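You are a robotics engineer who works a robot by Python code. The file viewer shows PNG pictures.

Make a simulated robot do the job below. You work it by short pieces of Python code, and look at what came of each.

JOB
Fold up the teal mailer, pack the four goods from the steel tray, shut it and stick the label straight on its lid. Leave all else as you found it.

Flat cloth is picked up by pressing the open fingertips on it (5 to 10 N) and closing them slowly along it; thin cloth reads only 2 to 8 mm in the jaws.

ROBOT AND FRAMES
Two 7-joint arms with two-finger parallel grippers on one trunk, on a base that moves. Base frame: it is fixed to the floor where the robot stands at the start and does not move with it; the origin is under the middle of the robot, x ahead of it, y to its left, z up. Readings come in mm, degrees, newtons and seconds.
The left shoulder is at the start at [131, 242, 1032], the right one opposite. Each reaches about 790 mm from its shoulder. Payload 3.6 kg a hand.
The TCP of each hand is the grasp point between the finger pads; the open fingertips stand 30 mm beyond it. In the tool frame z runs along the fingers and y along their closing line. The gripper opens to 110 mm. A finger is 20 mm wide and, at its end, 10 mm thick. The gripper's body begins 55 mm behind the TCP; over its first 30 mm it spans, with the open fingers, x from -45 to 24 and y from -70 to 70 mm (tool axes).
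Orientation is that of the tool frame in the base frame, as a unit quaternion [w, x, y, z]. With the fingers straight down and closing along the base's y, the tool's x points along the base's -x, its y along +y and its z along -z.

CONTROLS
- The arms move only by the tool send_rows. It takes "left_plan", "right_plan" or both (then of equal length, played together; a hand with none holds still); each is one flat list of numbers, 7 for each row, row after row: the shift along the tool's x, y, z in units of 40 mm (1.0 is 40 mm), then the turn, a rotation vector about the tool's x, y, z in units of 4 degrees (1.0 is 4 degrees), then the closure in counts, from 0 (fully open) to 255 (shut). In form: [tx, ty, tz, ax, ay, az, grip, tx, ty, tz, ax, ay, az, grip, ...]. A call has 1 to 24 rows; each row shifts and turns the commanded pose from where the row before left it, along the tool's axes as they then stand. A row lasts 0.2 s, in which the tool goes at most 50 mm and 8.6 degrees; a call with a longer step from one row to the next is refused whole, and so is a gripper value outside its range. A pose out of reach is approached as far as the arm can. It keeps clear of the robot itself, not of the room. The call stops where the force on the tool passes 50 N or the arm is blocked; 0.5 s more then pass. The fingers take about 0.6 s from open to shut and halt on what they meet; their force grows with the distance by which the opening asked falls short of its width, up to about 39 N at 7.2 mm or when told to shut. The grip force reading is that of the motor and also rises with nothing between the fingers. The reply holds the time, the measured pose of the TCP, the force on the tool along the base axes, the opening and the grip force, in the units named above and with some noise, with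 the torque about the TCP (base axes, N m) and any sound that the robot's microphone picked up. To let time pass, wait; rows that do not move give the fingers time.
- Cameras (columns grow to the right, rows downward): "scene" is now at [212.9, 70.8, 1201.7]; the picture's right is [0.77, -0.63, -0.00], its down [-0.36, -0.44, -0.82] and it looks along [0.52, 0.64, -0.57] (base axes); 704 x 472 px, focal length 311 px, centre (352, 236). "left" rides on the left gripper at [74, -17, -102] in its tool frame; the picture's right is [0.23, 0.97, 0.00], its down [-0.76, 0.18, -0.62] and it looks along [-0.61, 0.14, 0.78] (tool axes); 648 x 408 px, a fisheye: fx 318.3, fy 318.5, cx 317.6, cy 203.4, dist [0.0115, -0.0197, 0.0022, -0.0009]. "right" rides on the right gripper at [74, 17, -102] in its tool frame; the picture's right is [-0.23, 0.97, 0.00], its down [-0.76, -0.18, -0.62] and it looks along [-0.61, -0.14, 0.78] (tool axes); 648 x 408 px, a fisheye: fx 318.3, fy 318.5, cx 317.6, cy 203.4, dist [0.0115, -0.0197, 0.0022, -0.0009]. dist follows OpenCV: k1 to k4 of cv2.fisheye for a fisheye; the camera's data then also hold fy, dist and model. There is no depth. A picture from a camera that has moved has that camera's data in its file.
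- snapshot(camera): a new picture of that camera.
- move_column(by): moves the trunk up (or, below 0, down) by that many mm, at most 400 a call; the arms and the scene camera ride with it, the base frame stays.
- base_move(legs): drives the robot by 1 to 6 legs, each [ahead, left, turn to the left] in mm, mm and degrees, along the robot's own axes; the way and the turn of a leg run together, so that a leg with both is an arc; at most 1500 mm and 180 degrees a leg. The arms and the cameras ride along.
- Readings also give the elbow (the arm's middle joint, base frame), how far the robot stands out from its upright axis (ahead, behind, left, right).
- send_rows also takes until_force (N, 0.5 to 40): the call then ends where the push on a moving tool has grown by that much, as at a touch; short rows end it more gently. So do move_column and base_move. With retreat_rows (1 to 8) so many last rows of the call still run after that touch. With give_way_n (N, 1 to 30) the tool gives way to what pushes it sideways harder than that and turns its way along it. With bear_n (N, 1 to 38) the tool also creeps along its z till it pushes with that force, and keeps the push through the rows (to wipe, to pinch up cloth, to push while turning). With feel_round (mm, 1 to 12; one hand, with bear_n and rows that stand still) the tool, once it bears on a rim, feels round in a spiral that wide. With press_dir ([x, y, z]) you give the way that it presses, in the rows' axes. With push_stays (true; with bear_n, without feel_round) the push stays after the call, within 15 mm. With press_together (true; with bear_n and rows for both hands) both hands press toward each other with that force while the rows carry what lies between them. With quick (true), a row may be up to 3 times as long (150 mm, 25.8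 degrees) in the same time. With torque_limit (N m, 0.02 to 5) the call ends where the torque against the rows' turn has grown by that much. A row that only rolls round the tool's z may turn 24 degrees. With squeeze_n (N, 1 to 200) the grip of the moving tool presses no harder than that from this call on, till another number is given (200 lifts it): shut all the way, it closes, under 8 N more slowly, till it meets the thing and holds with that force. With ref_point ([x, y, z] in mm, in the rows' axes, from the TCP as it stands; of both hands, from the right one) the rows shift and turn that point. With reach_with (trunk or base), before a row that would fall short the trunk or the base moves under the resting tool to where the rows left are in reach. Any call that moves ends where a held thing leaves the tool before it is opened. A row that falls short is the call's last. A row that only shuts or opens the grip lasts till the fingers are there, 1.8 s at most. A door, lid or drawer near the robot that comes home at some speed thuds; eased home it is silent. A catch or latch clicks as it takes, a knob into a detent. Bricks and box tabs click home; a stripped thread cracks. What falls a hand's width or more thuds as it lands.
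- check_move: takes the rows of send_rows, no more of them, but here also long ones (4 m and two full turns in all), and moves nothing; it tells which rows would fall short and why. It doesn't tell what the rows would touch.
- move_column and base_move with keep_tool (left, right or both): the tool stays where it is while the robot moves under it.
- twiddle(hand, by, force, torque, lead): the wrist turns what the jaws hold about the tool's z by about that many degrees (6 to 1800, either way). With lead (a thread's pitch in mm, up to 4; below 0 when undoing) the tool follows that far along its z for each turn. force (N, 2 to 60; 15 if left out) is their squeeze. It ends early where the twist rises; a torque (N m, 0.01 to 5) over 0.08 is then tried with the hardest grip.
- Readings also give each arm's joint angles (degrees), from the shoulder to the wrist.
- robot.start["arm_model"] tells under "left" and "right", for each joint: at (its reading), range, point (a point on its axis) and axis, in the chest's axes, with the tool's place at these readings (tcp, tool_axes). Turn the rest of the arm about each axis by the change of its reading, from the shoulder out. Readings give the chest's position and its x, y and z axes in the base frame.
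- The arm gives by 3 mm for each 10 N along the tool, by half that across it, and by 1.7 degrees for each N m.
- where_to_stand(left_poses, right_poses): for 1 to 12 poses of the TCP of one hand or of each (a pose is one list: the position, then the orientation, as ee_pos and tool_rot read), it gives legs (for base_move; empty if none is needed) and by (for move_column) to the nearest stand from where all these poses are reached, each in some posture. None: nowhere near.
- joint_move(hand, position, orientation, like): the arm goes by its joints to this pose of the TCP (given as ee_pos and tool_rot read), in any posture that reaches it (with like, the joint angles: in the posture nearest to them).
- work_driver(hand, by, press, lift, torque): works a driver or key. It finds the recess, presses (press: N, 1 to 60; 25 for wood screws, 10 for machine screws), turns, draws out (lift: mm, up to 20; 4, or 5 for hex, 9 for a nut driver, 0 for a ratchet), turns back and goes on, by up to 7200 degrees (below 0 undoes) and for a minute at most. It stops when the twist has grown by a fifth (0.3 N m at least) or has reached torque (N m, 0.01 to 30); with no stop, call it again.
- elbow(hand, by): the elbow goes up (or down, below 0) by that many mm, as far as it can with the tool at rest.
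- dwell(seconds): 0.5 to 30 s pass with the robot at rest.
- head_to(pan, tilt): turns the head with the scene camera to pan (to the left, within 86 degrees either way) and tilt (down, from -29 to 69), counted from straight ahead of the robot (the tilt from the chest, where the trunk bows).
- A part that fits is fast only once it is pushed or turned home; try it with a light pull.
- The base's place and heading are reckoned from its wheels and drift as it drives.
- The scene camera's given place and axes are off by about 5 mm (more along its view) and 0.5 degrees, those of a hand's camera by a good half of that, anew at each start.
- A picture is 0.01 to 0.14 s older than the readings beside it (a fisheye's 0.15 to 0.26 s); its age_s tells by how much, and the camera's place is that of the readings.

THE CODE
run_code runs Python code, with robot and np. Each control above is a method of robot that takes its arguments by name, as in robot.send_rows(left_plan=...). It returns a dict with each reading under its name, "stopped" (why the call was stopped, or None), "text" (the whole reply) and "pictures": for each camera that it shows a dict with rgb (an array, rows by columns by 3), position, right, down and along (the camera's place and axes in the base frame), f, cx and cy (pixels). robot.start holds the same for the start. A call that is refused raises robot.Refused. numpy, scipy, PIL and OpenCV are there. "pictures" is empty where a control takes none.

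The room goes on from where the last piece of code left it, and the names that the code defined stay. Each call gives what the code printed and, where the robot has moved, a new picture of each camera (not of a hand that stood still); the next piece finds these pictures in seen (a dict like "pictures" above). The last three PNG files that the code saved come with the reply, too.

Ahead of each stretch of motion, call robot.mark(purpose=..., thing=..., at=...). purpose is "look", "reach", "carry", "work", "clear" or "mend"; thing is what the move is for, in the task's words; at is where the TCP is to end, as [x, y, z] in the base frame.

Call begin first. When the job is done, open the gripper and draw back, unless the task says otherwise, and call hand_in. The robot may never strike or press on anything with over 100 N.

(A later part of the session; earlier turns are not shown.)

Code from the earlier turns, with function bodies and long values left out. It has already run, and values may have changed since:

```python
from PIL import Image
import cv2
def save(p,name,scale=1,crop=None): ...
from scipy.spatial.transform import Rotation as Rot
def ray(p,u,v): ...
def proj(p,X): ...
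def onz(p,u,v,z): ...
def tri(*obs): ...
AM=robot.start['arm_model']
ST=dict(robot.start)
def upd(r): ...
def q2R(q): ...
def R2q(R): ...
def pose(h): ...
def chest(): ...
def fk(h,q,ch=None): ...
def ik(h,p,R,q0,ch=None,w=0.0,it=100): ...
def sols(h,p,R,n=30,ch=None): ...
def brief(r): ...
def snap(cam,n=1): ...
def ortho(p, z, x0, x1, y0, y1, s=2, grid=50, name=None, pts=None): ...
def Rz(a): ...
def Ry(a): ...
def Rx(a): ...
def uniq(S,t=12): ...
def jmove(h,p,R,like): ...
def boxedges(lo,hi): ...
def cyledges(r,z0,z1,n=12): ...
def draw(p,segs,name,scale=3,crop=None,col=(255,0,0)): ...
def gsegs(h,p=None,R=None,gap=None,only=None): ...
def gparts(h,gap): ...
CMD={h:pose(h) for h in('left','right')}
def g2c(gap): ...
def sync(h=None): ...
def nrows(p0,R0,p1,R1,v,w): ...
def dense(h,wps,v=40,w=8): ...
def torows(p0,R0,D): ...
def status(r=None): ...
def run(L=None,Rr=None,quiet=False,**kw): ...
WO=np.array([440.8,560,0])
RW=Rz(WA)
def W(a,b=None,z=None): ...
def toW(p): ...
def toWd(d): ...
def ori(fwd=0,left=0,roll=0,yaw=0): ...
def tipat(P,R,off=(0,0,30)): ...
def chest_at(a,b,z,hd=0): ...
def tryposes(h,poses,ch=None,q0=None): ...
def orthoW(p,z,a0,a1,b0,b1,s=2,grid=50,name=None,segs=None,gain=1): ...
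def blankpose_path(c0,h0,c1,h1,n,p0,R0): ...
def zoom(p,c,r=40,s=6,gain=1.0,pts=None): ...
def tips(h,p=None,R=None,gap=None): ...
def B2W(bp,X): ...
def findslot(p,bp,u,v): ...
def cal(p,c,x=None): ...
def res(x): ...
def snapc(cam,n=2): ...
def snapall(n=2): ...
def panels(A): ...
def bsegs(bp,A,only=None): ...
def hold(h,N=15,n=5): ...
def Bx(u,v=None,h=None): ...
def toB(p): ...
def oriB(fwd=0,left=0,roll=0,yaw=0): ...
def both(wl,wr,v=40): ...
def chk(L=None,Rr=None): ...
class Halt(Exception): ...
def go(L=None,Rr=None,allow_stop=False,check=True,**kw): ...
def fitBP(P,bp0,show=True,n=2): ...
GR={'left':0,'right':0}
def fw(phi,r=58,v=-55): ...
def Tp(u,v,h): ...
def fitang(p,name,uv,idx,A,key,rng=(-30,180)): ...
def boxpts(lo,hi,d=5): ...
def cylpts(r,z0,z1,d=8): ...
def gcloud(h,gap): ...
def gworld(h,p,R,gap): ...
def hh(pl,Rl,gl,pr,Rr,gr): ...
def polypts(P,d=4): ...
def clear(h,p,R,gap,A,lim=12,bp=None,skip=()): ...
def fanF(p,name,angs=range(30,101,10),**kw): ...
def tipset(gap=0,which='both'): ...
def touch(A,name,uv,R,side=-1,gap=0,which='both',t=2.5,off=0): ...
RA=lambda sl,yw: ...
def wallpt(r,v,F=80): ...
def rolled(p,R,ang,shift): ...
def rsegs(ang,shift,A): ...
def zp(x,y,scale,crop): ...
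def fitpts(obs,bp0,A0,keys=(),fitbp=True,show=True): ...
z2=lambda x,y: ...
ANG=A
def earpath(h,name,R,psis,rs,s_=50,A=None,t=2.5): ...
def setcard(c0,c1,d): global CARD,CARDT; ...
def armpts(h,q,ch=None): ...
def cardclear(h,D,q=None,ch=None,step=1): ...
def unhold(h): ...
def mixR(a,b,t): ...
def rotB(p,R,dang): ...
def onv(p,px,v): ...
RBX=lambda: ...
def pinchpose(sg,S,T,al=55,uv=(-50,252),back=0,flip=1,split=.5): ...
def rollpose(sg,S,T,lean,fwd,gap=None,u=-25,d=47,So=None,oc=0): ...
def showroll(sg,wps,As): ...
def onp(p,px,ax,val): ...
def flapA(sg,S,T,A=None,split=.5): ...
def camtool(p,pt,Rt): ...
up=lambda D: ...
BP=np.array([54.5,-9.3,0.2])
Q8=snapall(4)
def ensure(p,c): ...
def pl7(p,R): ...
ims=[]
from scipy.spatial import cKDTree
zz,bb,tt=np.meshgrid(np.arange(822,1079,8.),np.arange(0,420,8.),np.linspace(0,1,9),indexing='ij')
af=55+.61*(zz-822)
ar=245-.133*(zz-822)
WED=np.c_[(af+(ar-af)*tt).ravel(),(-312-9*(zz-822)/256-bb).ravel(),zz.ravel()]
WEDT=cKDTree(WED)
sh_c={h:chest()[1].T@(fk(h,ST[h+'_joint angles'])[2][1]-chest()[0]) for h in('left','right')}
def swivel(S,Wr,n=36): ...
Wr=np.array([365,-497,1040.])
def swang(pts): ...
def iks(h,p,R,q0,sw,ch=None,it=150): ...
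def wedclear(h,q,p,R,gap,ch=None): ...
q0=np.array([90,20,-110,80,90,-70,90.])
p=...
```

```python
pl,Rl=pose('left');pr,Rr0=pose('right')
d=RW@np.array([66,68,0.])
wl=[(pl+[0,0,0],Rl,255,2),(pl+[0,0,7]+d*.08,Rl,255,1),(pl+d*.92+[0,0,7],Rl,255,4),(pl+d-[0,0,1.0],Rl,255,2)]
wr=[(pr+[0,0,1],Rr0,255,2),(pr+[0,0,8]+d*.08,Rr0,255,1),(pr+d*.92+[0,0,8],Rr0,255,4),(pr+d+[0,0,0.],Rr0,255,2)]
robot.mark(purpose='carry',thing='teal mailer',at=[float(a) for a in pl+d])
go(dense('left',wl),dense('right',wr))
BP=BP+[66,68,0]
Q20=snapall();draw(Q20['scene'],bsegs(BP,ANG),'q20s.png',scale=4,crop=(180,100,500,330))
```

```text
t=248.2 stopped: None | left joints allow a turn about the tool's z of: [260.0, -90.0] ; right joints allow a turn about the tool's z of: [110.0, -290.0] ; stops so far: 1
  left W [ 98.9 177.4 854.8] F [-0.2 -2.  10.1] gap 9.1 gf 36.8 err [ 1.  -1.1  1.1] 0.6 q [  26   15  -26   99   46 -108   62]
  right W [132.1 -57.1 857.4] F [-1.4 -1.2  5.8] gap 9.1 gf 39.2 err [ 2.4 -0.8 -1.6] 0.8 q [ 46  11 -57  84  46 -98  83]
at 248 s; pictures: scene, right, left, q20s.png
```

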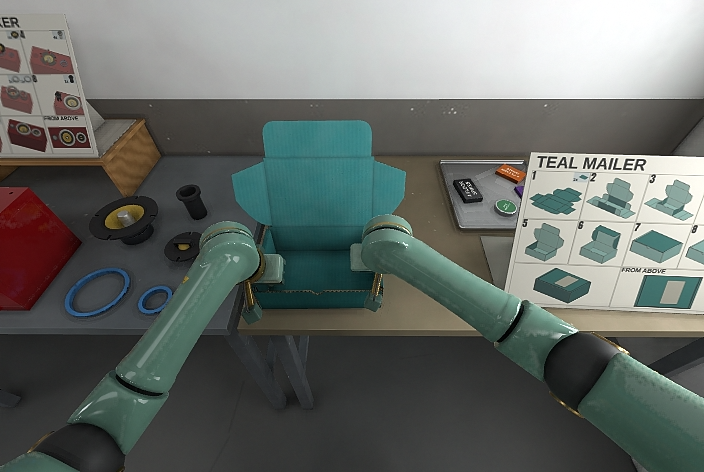

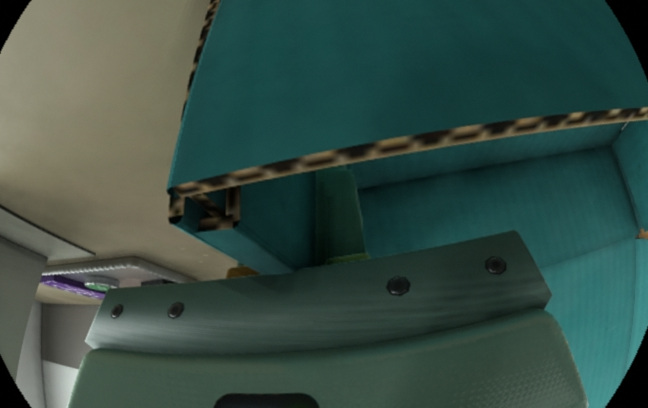

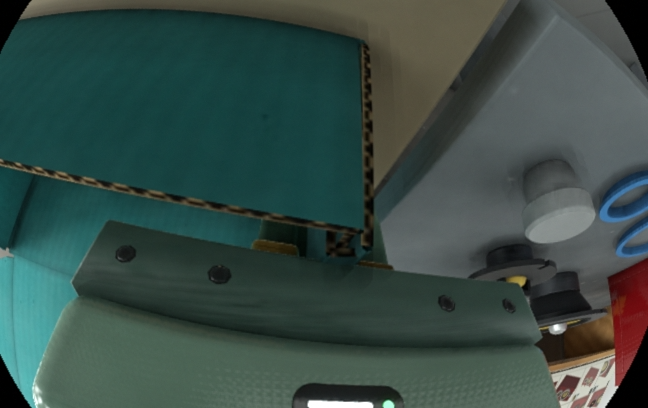

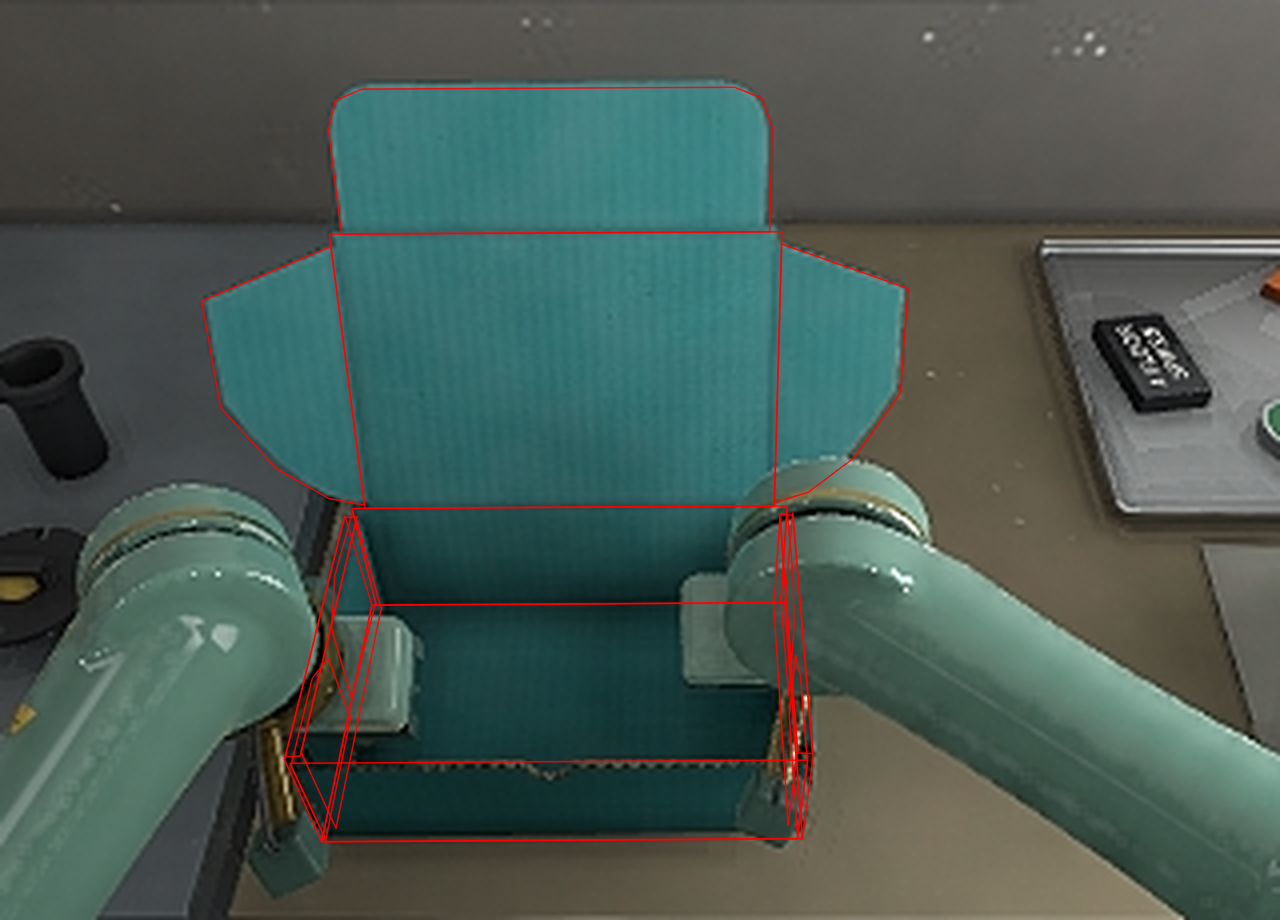

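```python
BP=np.array([122.0,58.5,0.2])
S2=(-275,-335,-45)
b0=toW([*ST['robot x, y, heading'][:2],0]);h0=ST['robot x, y, heading'][2]+3.3;print(b0,h0)
def relocate(p,R,frm,to):
    """pose that rides with the base from stand frm to stand to (a,b,heading)"""
    Q=Rz(to[2]-frm[2]);return W(to[0],to[1],0)+Q@(p-W(frm[0],frm[1],0)),Q@R
S1=(b0[0],b0[1],h0)
pC,RC=W(150,-160,1085),ori(yaw=5)
ch2=chest_at(S2[0],S2[1],1240,S2[2])
qC,e=iks('left',pC,RC,[80,110,-120,125,80,-60,80],70,ch2);print(qC.round(),e)
pD,RD_=relocate(pC,RC,S2,S1);print(toW(pD))
pl,Rl=pose('left');pr,Rr0=pose('right')
wl=[(pl+[0,0,2],Rl,g2c(26),1),(pl+RW@[-25,0,105],Rl,g2c(34)),(W(10,240,1000),Rl,g2c(60))]
Rk=ori(fwd=40);pk=W(-20,-190,990)
wr=[(pr+[0,0,3],Rr0,g2c(26),1),(pr+RW@[-25,0,105],Rr0,g2c(34)),(pk,Rk,g2c(40))]
Dl,Dr=both(wl,wr,v=45);print(len(Dl),len(Dr),chk(Dl,Dr))
q=ST['left_joint angles']
for p_,R_,g in Dl: q,e=ik('left',p_,R_,q)
print(q.round())
for t in np.linspace(0,1,9):
    qq=q+(qC-q)*t;p_,R_,pts,_=fk('left',qq);print(toW(p_).round(),'elbow',toW(pts[3]).round(),'z axis',(RW.T@R_[:,2]).round(2),clear('left',p_,R_,60,ANG,lim=40))
# the picks as my ik would follow them from there
for nm,(pp,Rr_) in {'black':(W(404,-322,858),ori(yaw=8)),'purple':(W(365,-497,858),ori(yaw=6))}.items():
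    q=qC.copy();way=[(pC,RC),(W(260,-200,1050),RC),(pp+[0,0,110],Rr_),(pp,Rr_),(pp+[0,0,120],Rr_),(W(250,-175,1070),RC),(W(135,0,970),ori(fwd=5)),(W(130,0,860),ori(fwd=5))]
    for (pa,Ra),(pb,Rb) in zip(way[:-1],way[1:]):
        for t in np.linspace(0,1,7)[1:]: q,e=ik('left',pa+(pb-pa)*t,mixR(Ra,Rb,t),q,ch2)
        print(nm,toW(pb).round(),q.round(),'e%.0f sw %.0f'%(e,swang(fk('left',q,ch2)[2])),wedclear('left',q,pb,Rb,70,ch2))
```

```text
[-406.8   -2.     0. ] 0.2999999999999998
[ 63. 133. -62. 142. 129. -86.  94.] 44.56229317358445
[-232.2  423.2 1085. ]
9 9 True
[  26.   28.  -16.  132.  102. -162.  106.]
[  10.  240. 1000.] elbow [-233.  375.  985.] z axis [ 0.4  0.  -0.9] []
[   0.  263. 1010.] elbow [-230.  433. 1029.] z axis [ 0.3  0.1 -0.9] []
[ -17.  294. 1017.] elbow [-238.  482. 1082.] z axis [ 0.3  0.1 -0.9] []
[ -42.  330. 1025.] elbow [-259.  519. 1139.] z axis [ 0.2  0.2 -1. ] []
[ -73.  368. 1036.] elbow [-293.  541. 1198.] z axis [ 0.1  0.2 -1. ] []
[-109.  402. 1050.] elbow [-338.  550. 1252.] z axis [ 0.   0.2 -1. ] []
[-149.  429. 1065.] elbow [-392.  542. 1299.] z axis [-0.   0.2 -1. ] []
[-188.  446. 1081.] elbow [-450.  519. 1334.] z axis [-0.   0.1 -1. ] []
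[-223.  455. 1096.] elbow [-509.  482. 1357.] z axis [ 0.  0. -1.] []
black [ 260. -200. 1050.] [ 53. 109. -57. 126. 123. -91.  97.] e0 sw 75 (121, 76, 'body')
black [ 404. -322.  968.] [  56.   66.  -49.   83.  111. -112.  101.] e0 sw 102 (121, 91, 'cam')
black [ 404. -322.  858.] [ 46.  59. -50.  73.  97. -95.  89.] e0 sw 100 (91, 77, 'cam')
black [ 404. -322.  978.] [  57.   66.  -49.   84.  112. -113.  102.] e0 sw 103 (125, 92, 'cam')
black [ 250. -175. 1070.] [ 52. 117. -56. 128. 127. -88.  91.] e0 sw 71 (149, 99, 'f-')
black [135.  -0. 970.] [  60.  145. -107.  135.   93.  -45.   47.] e1 sw 45 (280, 266, 'body')
black [130.  -0. 860.] [  77.  132. -131.  125.   68.  -41.   61.] e0 sw 43 (271, 261, 'body')
purple [ 260. -200. 1050.] [ 53. 109. -57. 126. 123. -91.  97.] e0 sw 75 (121, 76, 'body')
purple [ 365. -497.  968.] [  65.   38.  -48.   70.  103. -125.  116.] e0 sw 121 (21, 52, 'cam')
purple [ 365. -497.  858.] [  56.   32.  -47.   59.   86. -106.   99.] e0 sw 123 (-21, 38, 'cam')
purple [ 365. -497.  978.] [  65.   38.  -47.   71.  105. -128.  117.] e0 sw 122 (24, 53, 'cam')
purple [ 250. -175. 1070.] [ 44. 120. -51. 128. 127. -81.  87.] e0 sw 65 (149, 99, 'f-')
purple [135.  -0. 970.] [  60.  145. -107.  135.   93.  -45.   47.] e1 sw 45 (280, 266, 'body')
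purple [130.  -0. 860.] [  77.  132. -131.  125.   67.  -40.   61.] e0 sw 42 (271, 261, 'body')
at 248 s; pictures: scene
```

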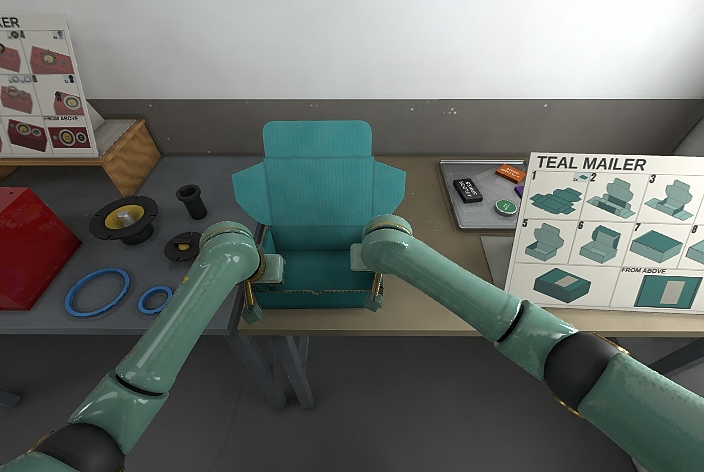

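```python
def clr_sw(S,Wr,angs):
    d=np.linalg.norm(Wr-S)
    if d>590: return d,None
    x=(313**2-289**2+d*d)/(2*d);r=np.sqrt(313**2-x*x);e=(Wr-S)/d;up=np.array([0,0,1.])-e*e[2];up/=np.linalg.norm(up);lf=np.cross(up,e);o=[]
    for ang in angs:
        E=S+e*x+r*(np.cos(np.radians(ang))*up+np.sin(np.radians(ang))*lf)
        o.append(round(min((WEDT.query(np.linspace(S,E,12))[0]-58).min(),(WEDT.query(np.linspace(E,Wr,14))[0]-48).min())))
    return d,o
Wp=np.array([368,-490,1045.]);Wo=toW(W(482,-467,858)-ori(fwd=30,yaw=-46)@[0,0,190])
for hd in(-45,-55):
    for z in(1180,1240,1300):
        for b in(-300,-360,-420):
            c,C=chest_at(-262,b,z,hd);S=toW(c+C@sh_c['left']);d,o=clr_sw(S,Wp,(45,60,75,90,105,120));d2,o2=clr_sw(S,Wo,(60,90,120))
            print(hd,z,b,S.round(),'purple %.0f'%d,o,'orange %.0f'%d2,o2)
```

```text
-45 1180 -300 [ -37. -183. 1177.] purple 525 [64, 58, 47, 37, 27, 10] orange 525 [85, 80, 57]
-45 1180 -360 [ -37. -243. 1177.] purple 493 [74, 66, 52, 39, 26, 7] orange 504 [83, 73, 47]
-45 1180 -420 [ -37. -303. 1177.] purple 466 [76, 67, 47, 31, 17, -5] orange 489 [75, 61, 30]
-45 1240 -300 [ -50. -170. 1238.] purple 561 [54, 48, 35, 20, 5, -9] orange 562 [68, 59, 40]
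-45 1240 -360 [ -50. -230. 1238.] purple 529 [69, 62, 47, 28, 9, -8] orange 540 [73, 58, 33]
-45 1240 -420 [ -50. -290. 1238.] purple 502 [75, 67, 49, 25, 3, -17] orange 525 [70, 48, 19]
-45 1300 -300 [ -60. -160. 1299.] purple 597 None orange 600 None
-45 1300 -360 [ -60. -220. 1299.] purple 566 [58, 52, 41, 25, 5, -15] orange 579 [53, 36, 12]
-45 1300 -420 [ -60. -280. 1299.] purple 540 [69, 62, 48, 27, 1, -25] orange 563 [59, 33, 1]
-55 1180 -300 [ -21. -224. 1177.] purple 489 [80, 75, 63, 52, 40, 20] orange 495 [95, 87, 60]
-55 1180 -360 [ -21. -284. 1177.] purple 459 [84, 70, 52, 38, 29, 10] orange 477 [85, 73, 45]
-55 1180 -420 [ -21. -344. 1177.] purple 436 [83, 67, 43, 24, 14, -7] orange 466 [71, 53, 23]
-55 1240 -300 [ -31. -209. 1238.] purple 525 [76, 71, 58, 41, 25, 7] orange 531 [87, 75, 49]
-55 1240 -360 [ -31. -269. 1238.] purple 495 [83, 77, 62, 41, 21, -1] orange 513 [85, 66, 36]
-55 1240 -420 [ -31. -329. 1238.] purple 471 [85, 76, 58, 32, 8, -16] orange 501 [78, 50, 16]
-55 1300 -300 [ -39. -197. 1299.] purple 562 [66, 61, 51, 34, 15, -6] orange 569 [71, 55, 32]
-55 1300 -360 [ -39. -257. 1299.] purple 533 [78, 72, 59, 38, 13, -12] orange 551 [77, 52, 23]
-55 1300 -420 [ -39. -317. 1299.] purple 510 [82, 75, 60, 34, 4, -25] orange 539 [74, 42, 5]
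at 248 s; pictures: none, as the robot has not moved
```

```python
S2=(-262,-355,-50);ch2=chest_at(S2[0],S2[1],1240,S2[2])
pC,RC=W(235,-170,1070),ori(yaw=0)
for sw in(25,40,55):
    qC,e=iks('left',pC,RC,[60,110,-90,125,120,-60,80],sw,ch2);print('sw',sw,qC.round(),'%.0f'%e)
    for nm,(pp,Rr_) in {'black':(W(404,-322,858),ori(yaw=8)),'purple':(W(365,-497,858),ori(yaw=6))}.items():
        q=qC.copy();way=[(pC,RC),(pp+[0,0,110],Rr_),(pp,Rr_),(pp+[0,0,120],Rr_),(W(250,-175,1070),RC),(W(135,0,970),ori(fwd=5)),(W(130,0,860),ori(fwd=5)),(W(135,0,970),ori(fwd=5)),(pC,RC)];o=[]
        for (pa,Ra),(pb,Rb) in zip(way[:-1],way[1:]):
            for t in np.linspace(0,1,7)[1:]: q,e=ik('left',pa+(pb-pa)*t,mixR(Ra,Rb,t),q,ch2)
            o.append('%.0f/%d%s'%(swang(fk('left',q,ch2)[2]),wedclear('left',q,pb,Rb,70,ch2)[0],'!' if e>2 else ''))
            if pb is pp: qq=q.round()
        print('  ',nm,o,qq)
```

```text
sw 25 [ 18. 145. -61. 135. 140. -39.  42.] 28
   black ['27/146', '22/110', '28/148', '31/149', '17/249', '26/249', '-6/249', '12/113!'] [-61. 128.   2.  83. 144. -35.  58.]
   purple ['30/108', '29/110!', '33/110', '41/149', '17/249', '26/249', '-6/249', '12/113!'] [-64. 145.  17.  76. 146. -41.  77.]
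sw 40 [ 32. 143. -63. 135. 130. -53.  58.] 0
   black ['52/146', '39/111', '52/148', '46/149', '17/249', '26/249', '-6/249', '12/113!'] [-64. 118.  18.  83. 126. -45.  72.]
   purple ['40/108', '29/110!', '33/110', '41/149', '17/249', '26/249', '-6/249', '12/113!'] [-64. 145.  17.  76. 146. -41.  77.]
sw 55 [ 48. 137. -66. 135. 126. -69.  69.] 0
   black ['96/127', '96/95', '96/132', '50/149', '17/249', '26/249', '-6/249', '12/113!'] [ 24.  67. -29.  83.  97. -93.  90.]
   purple ['127/13', '132/-22', '128/14', '117/149', '134/249', '169/137', '131/249', '106/151'] [  40.   37.  -26.   74.   84. -118.  106.]
at 248 s; pictures: none, as the robot has not moved
```

```python
def simpath(h,q,way,ch,gap=70,n=8):
    o=[]
    for (pa,Ra),(pb,Rb) in zip(way[:-1],way[1:]):
        mn=1e9;em=0
        for t in np.linspace(0,1,n+1)[1:]:
            p_,R_=pa+(pb-pa)*t,mixR(Ra,Rb,t);q,e=ik(h,p_,R_,q,ch);em=max(em,e);mn=min(mn,wedclear(h,q,p_,R_,gap,ch)[0])
        o.append('%s sw%.0f c%d%s'%(q.round().astype(int),swang(fk(h,q,ch)[2]),mn,' e%.0f'%em if em>2 else ''))
    return q,o
for hd,b in((-50,-355),(-42,-365)):
  S2=(-262,b,hd);ch2=chest_at(S2[0],S2[1],1240,S2[2])
  pB,RB=W(140,20,1000),ori(fwd=0)
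  for sw in(45,):
    qB,e=iks('left',pB,RB,[77,132,-131,125,68,-41,61],sw,ch2);print('hd',hd,'sw',sw,qB.round(),'%.0f'%e)
    q,o=simpath('left',qB,[(pB,RB),(W(255,-175,1065),RB),(W(404,-322,970),ori(yaw=8)),(W(404,-322,858),ori(yaw=8)),(W(404,-322,970),ori(yaw=8)),(W(365,-490,960),ori(yaw=6)),(W(365,-497,858),ori(yaw=6))],ch2)
    print('\n'.join(o))
```

```text
hd -50 sw 45 [  61.  145. -109.  128.  114.  -53.   25.] 79
[ 21 143 -59 131 136 -45  50] sw31 c147 e25
[-33 125  -6  93 139 -51  69] sw35 c110
[-61 124   8  83 136 -38  65] sw28 c110
[-33 124  -6  93 139 -52  70] sw35 c115
[-53 145  13  85 148 -50  81] sw29 c107
[-64 145  17  76 146 -41  77] sw29 c96 e69
hd -42 sw 45 [  57.  145. -100.  128.  114.  -53.   30.] 9
[ 31 126 -47 128 127 -69  71] sw54 c147
[-52 121  26  86 130 -67  80] sw52 c110
[-64 141   5  76 158 -36  50] sw19 c112 e30
[-46 142  -3  86 160 -46  55] sw20 c108
[-64 145  35  77 138 -64  90] sw46 c110 e6
[-64 145  28  70 142 -48  80] sw39 c116 e131
at 248 s; pictures: none, as the robot has not moved
```

```python
ch1=chest()
for hd,b in((-50,-355),(-42,-350)):
    S2=(-262,b,hd);ch2=chest_at(S2[0],S2[1],1240,S2[2])
    pB,RB=W(150,-60,1010),ori(fwd=10,yaw=0)
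    pD,RD_=relocate(pB,RB,S2,S1);print('hd',hd,'drive pose',toW(pD))
    q,o=simpath('left',np.array(ST['left_joint angles']),[(pl,Rl),(pl+RW@[-25,0,105],Rl),(pD,RD_)],ch1);print(o[-1])
    M=(W(255,-180,1065),ori(fwd=10))
    way=[(pB,RB),M,(W(404,-322,970),ori(fwd=15,yaw=8)),(W(404,-322,858),ori(fwd=15,yaw=8)),(W(404,-322,970),ori(fwd=15,yaw=8)),M,(W(125,60,970),ori(fwd=5)),(W(122,60,858),ori(fwd=5)),(W(125,60,970),ori(fwd=5)),M,(W(460,-440,960),ori(fwd=30,yaw=-46)),(W(482,-467,858),ori(fwd=30,yaw=-46))]
    q,o=simpath('left',q,way,ch2);print('\n'.join(o))
```

```text
hd -50 drive pose [-370.6  503.4 1010. ]
[ -43   11   88  142  131 -155   82] sw130 c524 e99
[ -50   50   77  138  131 -141  111] sw115 c138 e12
[  11   78  -11  105   94 -101  107] sw96 c83
[  9  64 -16  95  76 -91  99] sw101 c64
[  11   78  -11  105   94 -102  107] sw96 c67
[ 36 141 -63 138 111 -48  72] sw44 c83
[  42  145 -123  121  142  -16  -22] sw14 c155 e27
[  55  126 -140  111  137    0  -25] sw5 c249
[  41  145 -123  121  144  -16  -24] sw14 c249
[ 25 145 -61 138 113 -37  66] sw33 c138 e50
[-52 117  22  90  95 -28  40] sw50 c78
[-64 136  14  72 152  -4 -13] sw28 c112 e103
hd -42 drive pose [-297.2  489.8 1010. ]
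[ -40   22   76  142  131 -157   93] sw129 c521 e64
[ -35   63   58  136  130 -141  117] sw114 c138 e21
[-49 122  24  98 103 -60 102] sw53 c83
[-64 141   8  88 101 -26 101] sw22 c76 e8
[-43 137   4  98 113 -40  94] sw31 c78
[ 16 138 -42 136 113 -43  75] sw38 c83
[  48  144 -110  126  109  -28   18] sw29 c155
[  60  126 -129  116   72  -18   46] sw23 c274
[  45  143 -110  126  110  -26   15] sw27 c274
[ 10 143 -41 136 116 -35  70] sw30 c138
[-61 134  27  82 109 -24  31] sw43 c78
[-64 145  17  65 162  -9 -17] sw29 c117 e155
at 248 s; pictures: none, as the robot has not moved
```

```python
def chkway(h,way,frm,to):
    D=[(*relocate(p,R,frm,to),GR[h]) for p,R in way]
    r=robot.check_move(**{h+'_plan':torows(*CMD[h],D)});return r['text'][:260]
for box in((122,58),(210,35)):
  for S2 in((-262,-355,-50),(-262,-360,-42)):
    ch2=chest_at(S2[0],S2[1],1240,S2[2]);ba,bb_=box
    pB,RB=W(ba+10,bb_-110,975),ori(fwd=5)
    M=(W(285,-225,985),ori(fwd=5))
    cyc=[(pB,RB),M,(W(404,-322,960),ori(fwd=10,yaw=8)),(W(404,-322,858),ori(fwd=10,yaw=8)),(W(404,-322,960),ori(fwd=10,yaw=8)),M,(pB,RB),(W(ba,bb_+60,965),ori(fwd=5)),(W(ba,bb_+60,858),ori(fwd=5)),(W(ba,bb_+60,965),ori(fwd=5)),(pB,RB),M,(W(460,-440,950),ori(fwd=30,yaw=-46)),(W(482,-467,858),ori(fwd=30,yaw=-46))]
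    pre=[relocate(pl+RW@[-25,0,105],Rl,S1,S2)]
    print(box,S2,toW(relocate(pB,RB,S2,S1)[0]).round(),chkway('left',pre+cyc,S2,S1))
    if box[0]>200:
        q,o=simpath('left',np.array(ST['left_joint angles']),[(pl,Rl),(pl+RW@[-25,0,105],Rl),relocate(pB,RB,S2,S1)],ch1);print(o[-1])
        q,o=simpath('left',q,cyc,ch2);print('\n'.join(o))
```

```text
(122, 58) (-262, -355, -50) [-388.  495.  975.] left hand would fall short: row 2, 3 (row 2: joint 4 at its end (1 is at the shoulder); short by 373.0 mm and 35.0 degrees; another posture of the arm reaches the last pose; with reach_with the robot looks for a place from which the rows are in reach)
(122, 58) (-262, -360, -42) [-323.  491.  975.] left hand would fall short: row 2, 3 (row 2: joint 4 at its end (1 is at the shoulder); short by 297.0 mm and 27.0 degrees; another posture of the arm reaches the last pose; with reach_with the robot looks for a place from which the rows are in reach)
(210, 35) (-262, -355, -50) [-314.  548.  975.] left hand would fall short: row 2 (row 2: joint 4 at its end (1 is at the shoulder); short by 278.0 mm and 27.0 degrees; another posture of the arm reaches the last pose; with reach_with the robot looks for a place from which the rows are in reach)
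[ -36   23   75  130  125 -159   89] sw132 c527 e23
[ -26   48   46  128  119 -147  113] sw123 c74
[  14   50   12  100   95 -139  109] sw134 c65
[  11   39   12   91   70 -119   88] sw139 c39
[  15   48   13  100   95 -142  109] sw136 c41
[ -25   48   46  128  120 -148  113] sw124 c68
[ -36   23   75  130  126 -160   89] sw132 c85
[ -31   23   97  103  116 -162   51] sw145 c221
[  -9   18  100   94   71 -141   11] sw167 c177
[ -32   23   96  103  115 -159   50] sw144 c173
[ -41   24   74  130  119 -147   81] sw126 c200
[ -32   52   48  128  115 -136  108] sw117 c74
[  25   39    8   89   69 -101   28] sw146 c25
[ 30  33   3  69  56 -80  13] sw149 c-4
(210, 35) (-262, -360, -42) [-242.  533.  975.] every row is in reach
[ -30   32   63  129  125 -159   94] sw132 c523
[  -9   54   26  124  118 -146  115] sw124 c74
[  30   41   -1   94   91 -144  107] sw142 c55
[  24   35   -1   85   67 -119   86] sw143 c36
[  30   39    1   94   91 -146  107] sw144 c38
[  -8   54   26  124  119 -148  116] sw125 c59
[ -30   31   63  130  126 -160   95] sw132 c85
[ -27   28   85  105  117 -162   57] sw144 c221
[  -5   19   88   96   71 -142   16] sw168 c196
[ -28   28   85  105  115 -159   55] sw143 c193
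[ -36   34   63  130  118 -146   87] sw126 c200
[ -16   62   27  124  113 -131  108] sw114 c74
[ 37  34  -6  82  67 -98  26] sw147 c25
[ 42  28 -10  59  55 -76  11] sw149 c-4
at 248 s; pictures: scene
```

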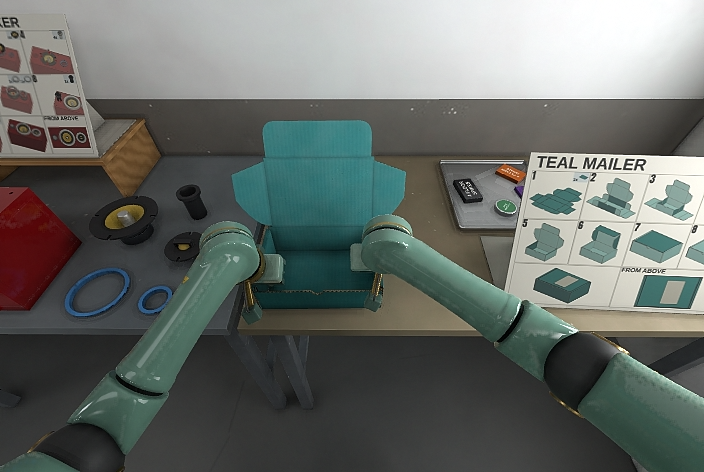

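```python
S2=(-262,-360,-42);ch2=chest_at(S2[0],S2[1],1240,S2[2])
pl,Rl=pose('left');pr,Rr0=pose('right');cl,cr_=CMD['left'][0],CMD['right'][0]
Rl,Rr0=CMD['left'][1],CMD['right'][1]
d=RW@np.array([86,-24,0.])
wl=[(cl+[0,0,8]+d*.08,Rl,255,1),(cl+d*.92+[0,0,8],Rl,255,4),(cl+d+[0,0,1.0],Rl,255,2)]
wr=[(cr_+[0,0,8]+d*.08,Rr0,255,1),(cr_+d*.92+[0,0,8],Rr0,255,4),(cr_+d+[0,0,0.5],Rr0,255,2)]
robot.mark(purpose='carry',thing='teal mailer',at=[float(a) for a in cl+d])
go(dense('left',wl),dense('right',wr))
BP=BP+[86,-24,0]
pl,Rl=CMD['left'];pr,Rr0=CMD['right']
pB,RB=W(215,-85,990),ori(fwd=8)
pD,RD_=relocate(pB,RB,S2,S1)
wl=[(pl+[0,0,2],Rl,g2c(28),1),(pl+RW@[-25,0,105],Rl,g2c(36)),(W(20,300,1000),mixR(Rl,RD_,.3),g2c(60)),(pD,RD_,g2c(70))]
Rk=ori(fwd=40);pk=W(-20,-190,990)
wr=[(pr+[0,0,2],Rr0,g2c(28),1),(pr+RW@[-25,0,105],Rr0,g2c(36)),(pk,Rk,g2c(36))]
Dl=dense('left',wl,v=48);Dr=dense('right',wr,v=48)
for h,D in(('left',Dl),('right',Dr)):
    for p_,R_,g in D[1:]:
        c=clear(h,p_,R_,110*(1-g/255),ANG,lim=6)
        if c: print(h,toB(p_).round(),c)
print(len(Dl),len(Dr),chk(Dl,Dr))
```

```text
t=249.8 stopped: None | left joints allow a turn about the tool's z of: [250.0, -130.0] ; right joints allow a turn about the tool's z of: [130.0, -260.0] ; stops so far: 1
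  left W [183.9 155.2 855.4] F [-3.6 -0.3  9. ] gap 9.0 gf 37.0 err [-0.   0.7  0.7] 0.5 q [ 41   8 -29  74  43 -97  55]
  right W [215.8 -79.1 858.6] F [-1.3  0.9  3.3] gap 9.1 gf 38.8 err [ 0.2  1.1 -0.9] 0.9 q [ 56   6 -56  60  47 -82  68]
17 9 True
at 250 s; pictures: scene, right, left
```

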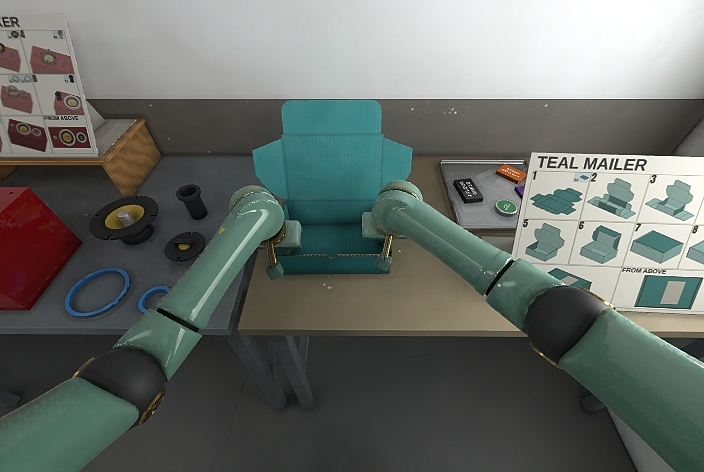

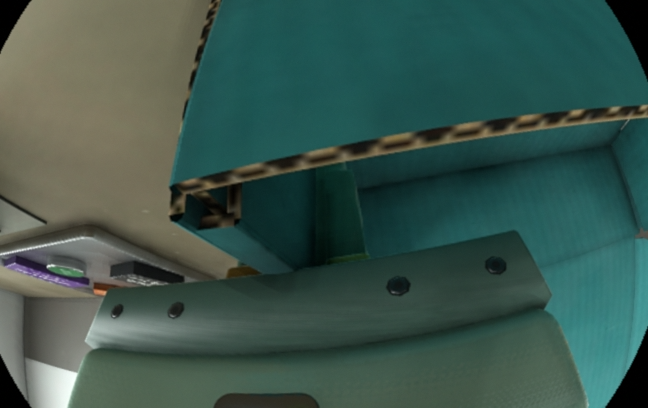

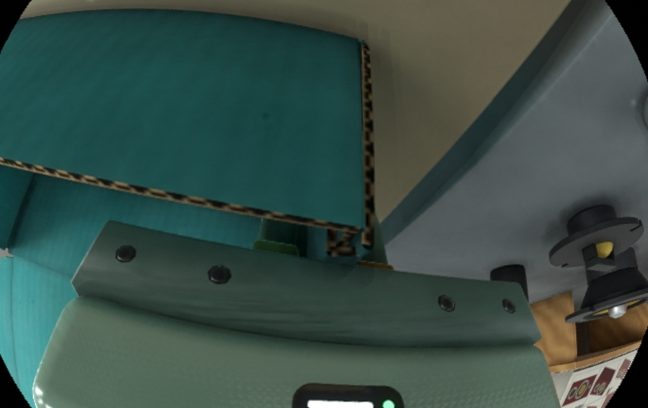

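```python
Q21=snapall(4)
pH,RH=W(160,120,975),ori(fwd=18)
wl=[(pl+[0,0,2],Rl,g2c(28),1),(pl+RW@[-22,0,100],Rl,g2c(36)),(pH,RH,g2c(66))]
Dl=dense('left',wl,v=40);Dr=dense('right',wr,v=48)
robot.mark(purpose='clear',thing='teal mailer',at=[float(a) for a in pk])
go(Dl,Dr)
Q22=snapall(3)
draw(Q22['scene'],bsegs(BP,ANG),'q22s.png',scale=4,crop=(220,80,540,310))
save(Q22['left'],'q22l.png',scale=2);save(Q22['right'],'q22r.png',scale=2)
```

```text
t=252.9 stopped: None | left joints allow a turn about the tool's z of: [260.0, -90.0] ; right joints allow a turn about the tool's z of: [120.0, -330.0] ; stops so far: 1
  left W [160.4 120.9 972.1] F [-0.7  0.2  0.3] gap 66.2 gf 0.0 err [ 0.4  0.9 -2.9] 0.5 q [  46   -2  -20   87   58 -138   73]
  right W [ -17.4 -191.8  985.2] F [-0.6 -1.1  0.1] gap 35.9 gf 0.1 err [ 2.6 -1.8 -4.8] 0.4 q [  30   42  -47  144   57 -125  105]
at 253 s; pictures: scene, right, left, q22s.png, q22l.png, q22r.png
```

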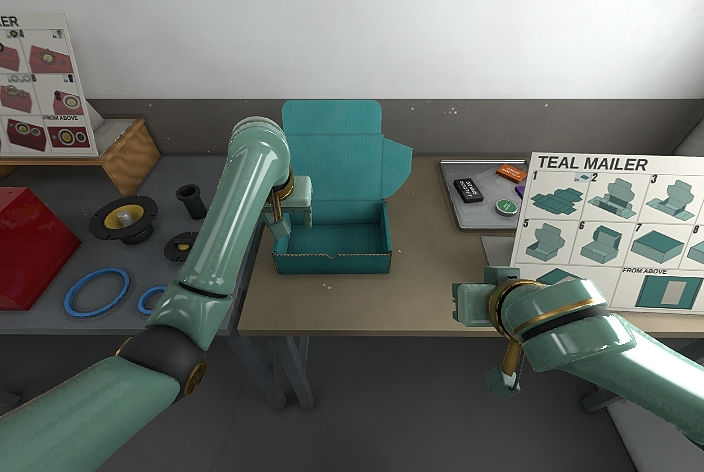

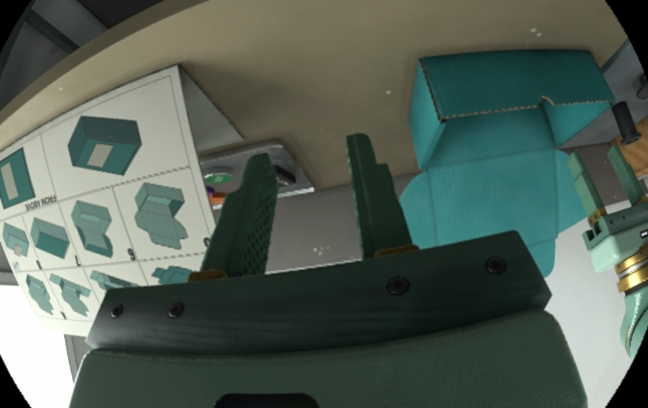

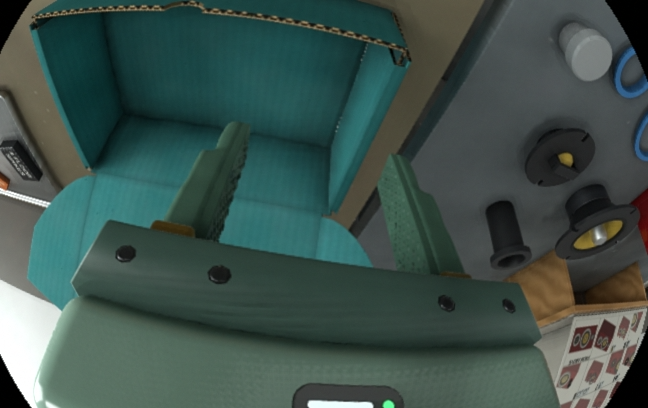

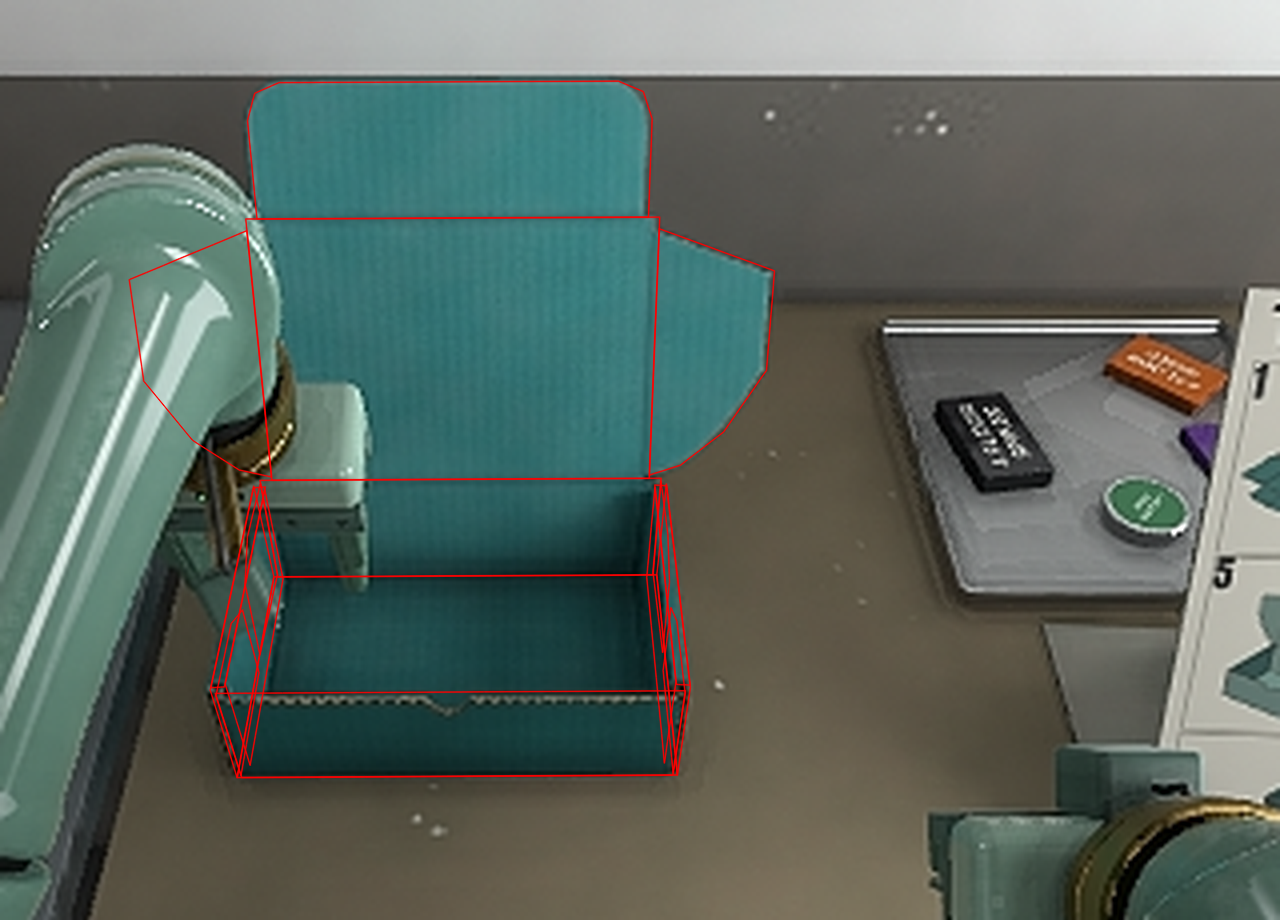

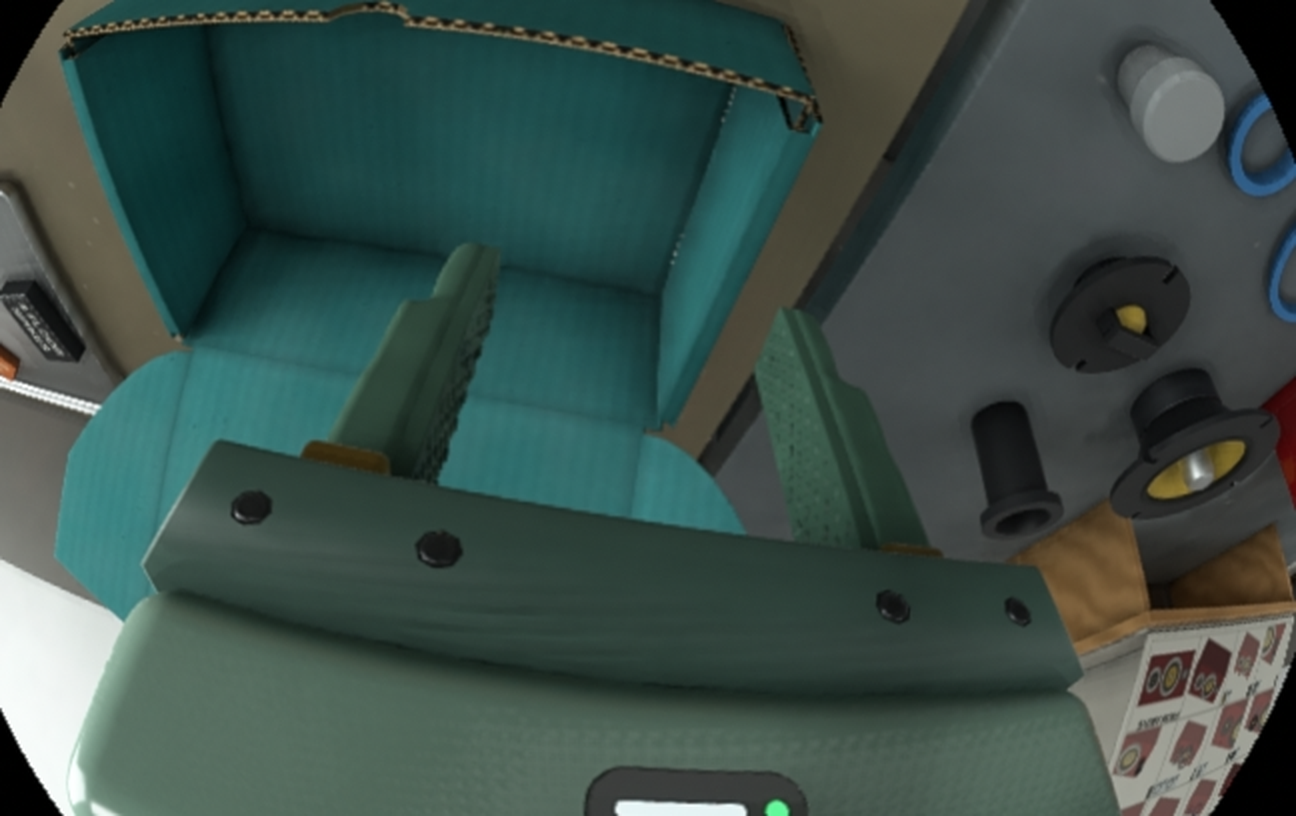

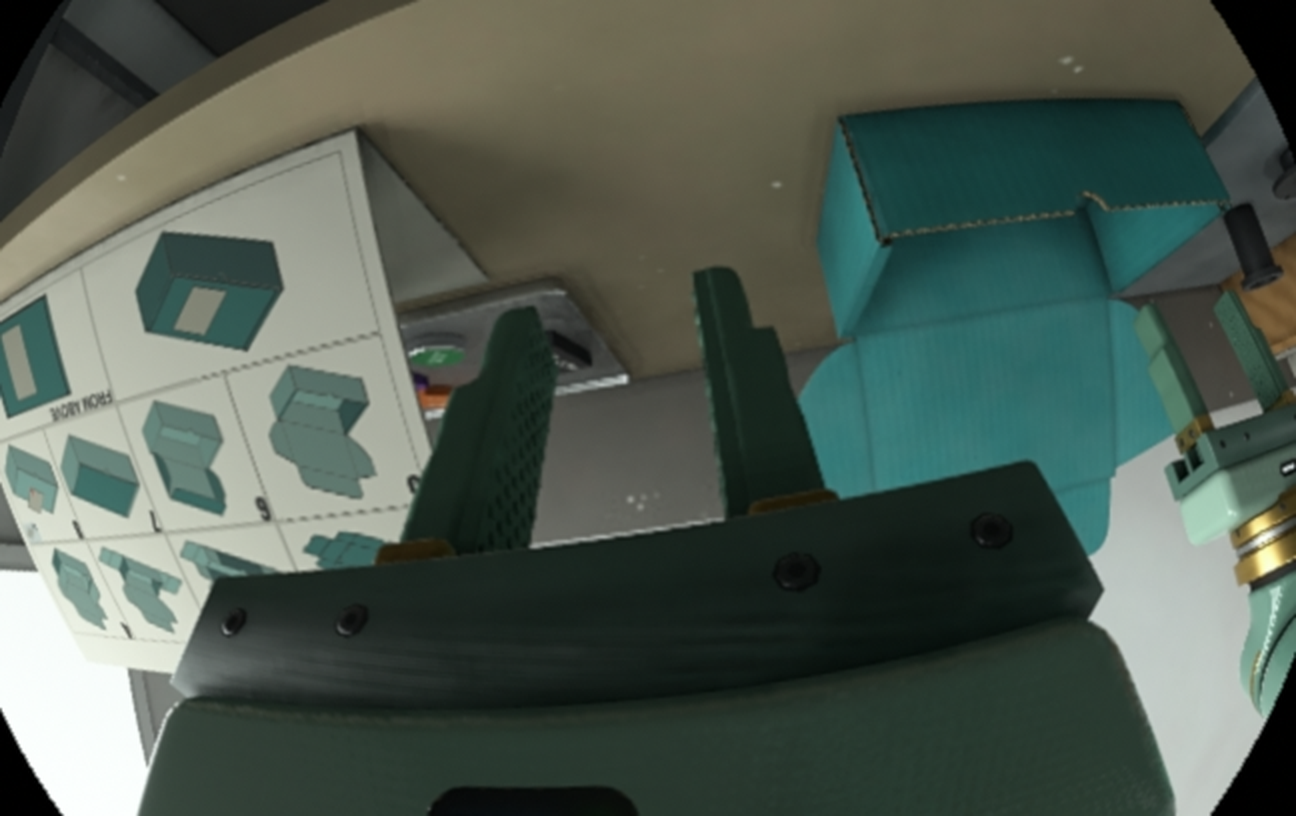

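```python
def stand():
    x,y,h=ST['robot x, y, heading'];w=toW([x,y,0]);return (w[0],w[1],h+3.3)
def legto(a,b,hd):
    s=stand();th=hd-s[2];dl=Rz(s[2]).T@np.array([a-s[0],b-s[1],0]);t=np.radians(th)/2
    v=Rz(-th/2)@dl*(t/np.sin(t) if abs(t)>1e-6 else 1);return [float(v[0]),float(v[1]),float(th)]
L=legto(*S2);print(L)
robot.mark(purpose='reach',thing='goods in the steel tray',at=[float(a) for a in pose('left')[0]])
r=upd(robot.base_move(legs=[[x/2 for x in L]],keep_tool='left'));status(r);print(stand(),toW(ST['left_elbow']),toW(ST['right_elbow']),ST['stands out'])
```

```text
[268.66149225313717, -289.58989512701044, -42.3]
t=255.4 stopped: None | stops so far: 1 ; cut short: leg 1
  left W [162.9 115.5 972.2] F [ 0.1 -0.1  0.3] gap 66.2 gf 0.1 err [ 2.9 -4.5 -2.8] 0.9 q [  30   -9   12  115   60 -164   65]
  right W [   0.4 -327.9  985.7] F [-0.1 -0.1  0.1] gap 35.9 gf 0.1 err [  20.4 -137.9   -4.3] 10.1 q [  30   43  -48  144   57 -125  105]
(np.float64(-353.17671128294614), np.float64(-74.85439604567267), -9.600000000000001) [-113.5   82.2  971.4] [-257.8 -534.6 1022.9] [503.0, 294.0, 333.0, 512.0]
at 255 s; pictures: scene, right, left
```

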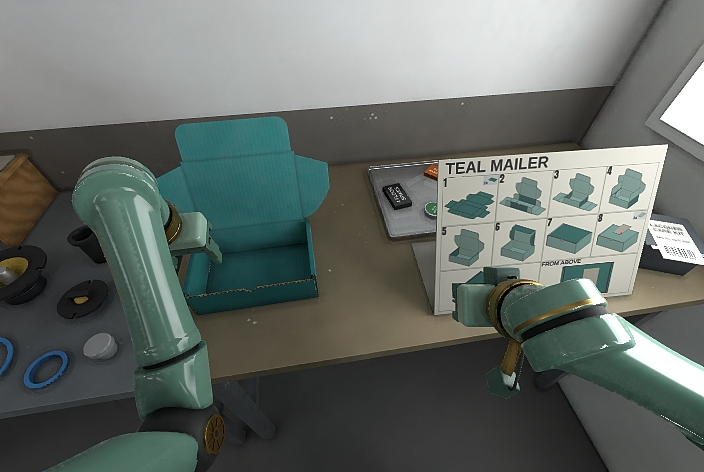

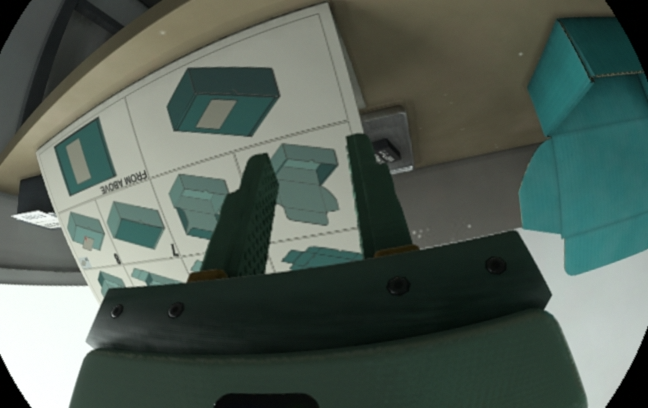

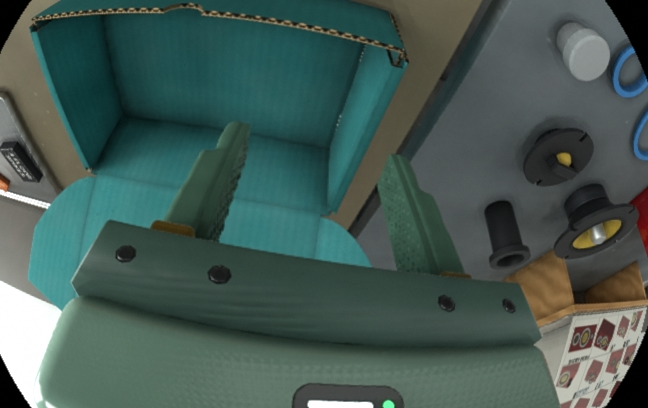

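```python
robot.mark(purpose='reach',thing='goods in the steel tray',at=[float(a) for a in pose('left')[0]])
r=upd(robot.elbow(hand='left',by=170));status(r);print(toW(ST['left_elbow']),swang(fk('left',ST['left_joint angles'])[2]))
# how my ik would follow the rest of the drive
q=np.array(ST['left_joint angles']);p_,R_=pose('left');s=np.array(stand())
for t in np.linspace(0,1,9)[1:]:
    x=s+(np.array(S2)-s)*t;ch=chest_at(x[0],x[1],1240,x[2]);q,e=ik('left',p_,R_,q,ch);print(q.round(),'%.0f'%e,toW(fk('left',q,ch)[2][3]).round())
```

```text
t=256.1 stopped: None | left hand out of reach, approached as far as the arm can: row 1 ; stops so far: 1
  left W [162.9 115.  972.3] F [0.4 0.4 0.3] gap 66.2 gf 0.0 err [ 2.9 -5.  -2.7] 0.9 q [  31  -13   15  115   51 -160   56]
  right W [   0.3 -328.3  985.4] F [0.4 0.8 0.4] gap 35.9 gf 0.0 err [  20.3 -138.3   -4.6] 10.0 q [  30   43  -48  144   57 -125  105]
[-116.3   61.2  974.7] -161.50616889627145
[  32.  -16.   29.  121.   48. -162.   45.] 0 [-94.   4. 976.]
[  37.  -17.   45.  127.   44. -162.   29.] 0 [-59. -54. 987.]
[  43.  -14.   62.  130.   40. -162.   14.] 0 [ -11. -101. 1001.]
[  50.   -7.   76.  131.   37. -162.   -0.] 0 [  45. -133. 1018.]
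[  55.    3.   89.  129.   34. -162.  -13.] 0 [ 101. -148. 1035.]
[  56.   16.   98.  126.   32. -162.  -24.] 0 [ 146. -151. 1048.]
[  54.   29.  106.  120.   31. -162.  -31.] 0 [ 176. -148. 1058.]
[  47.   40.  116.  113.   31. -162.  -34.] 0 [ 191. -145. 1062.]
at 256 s; pictures: scene
```

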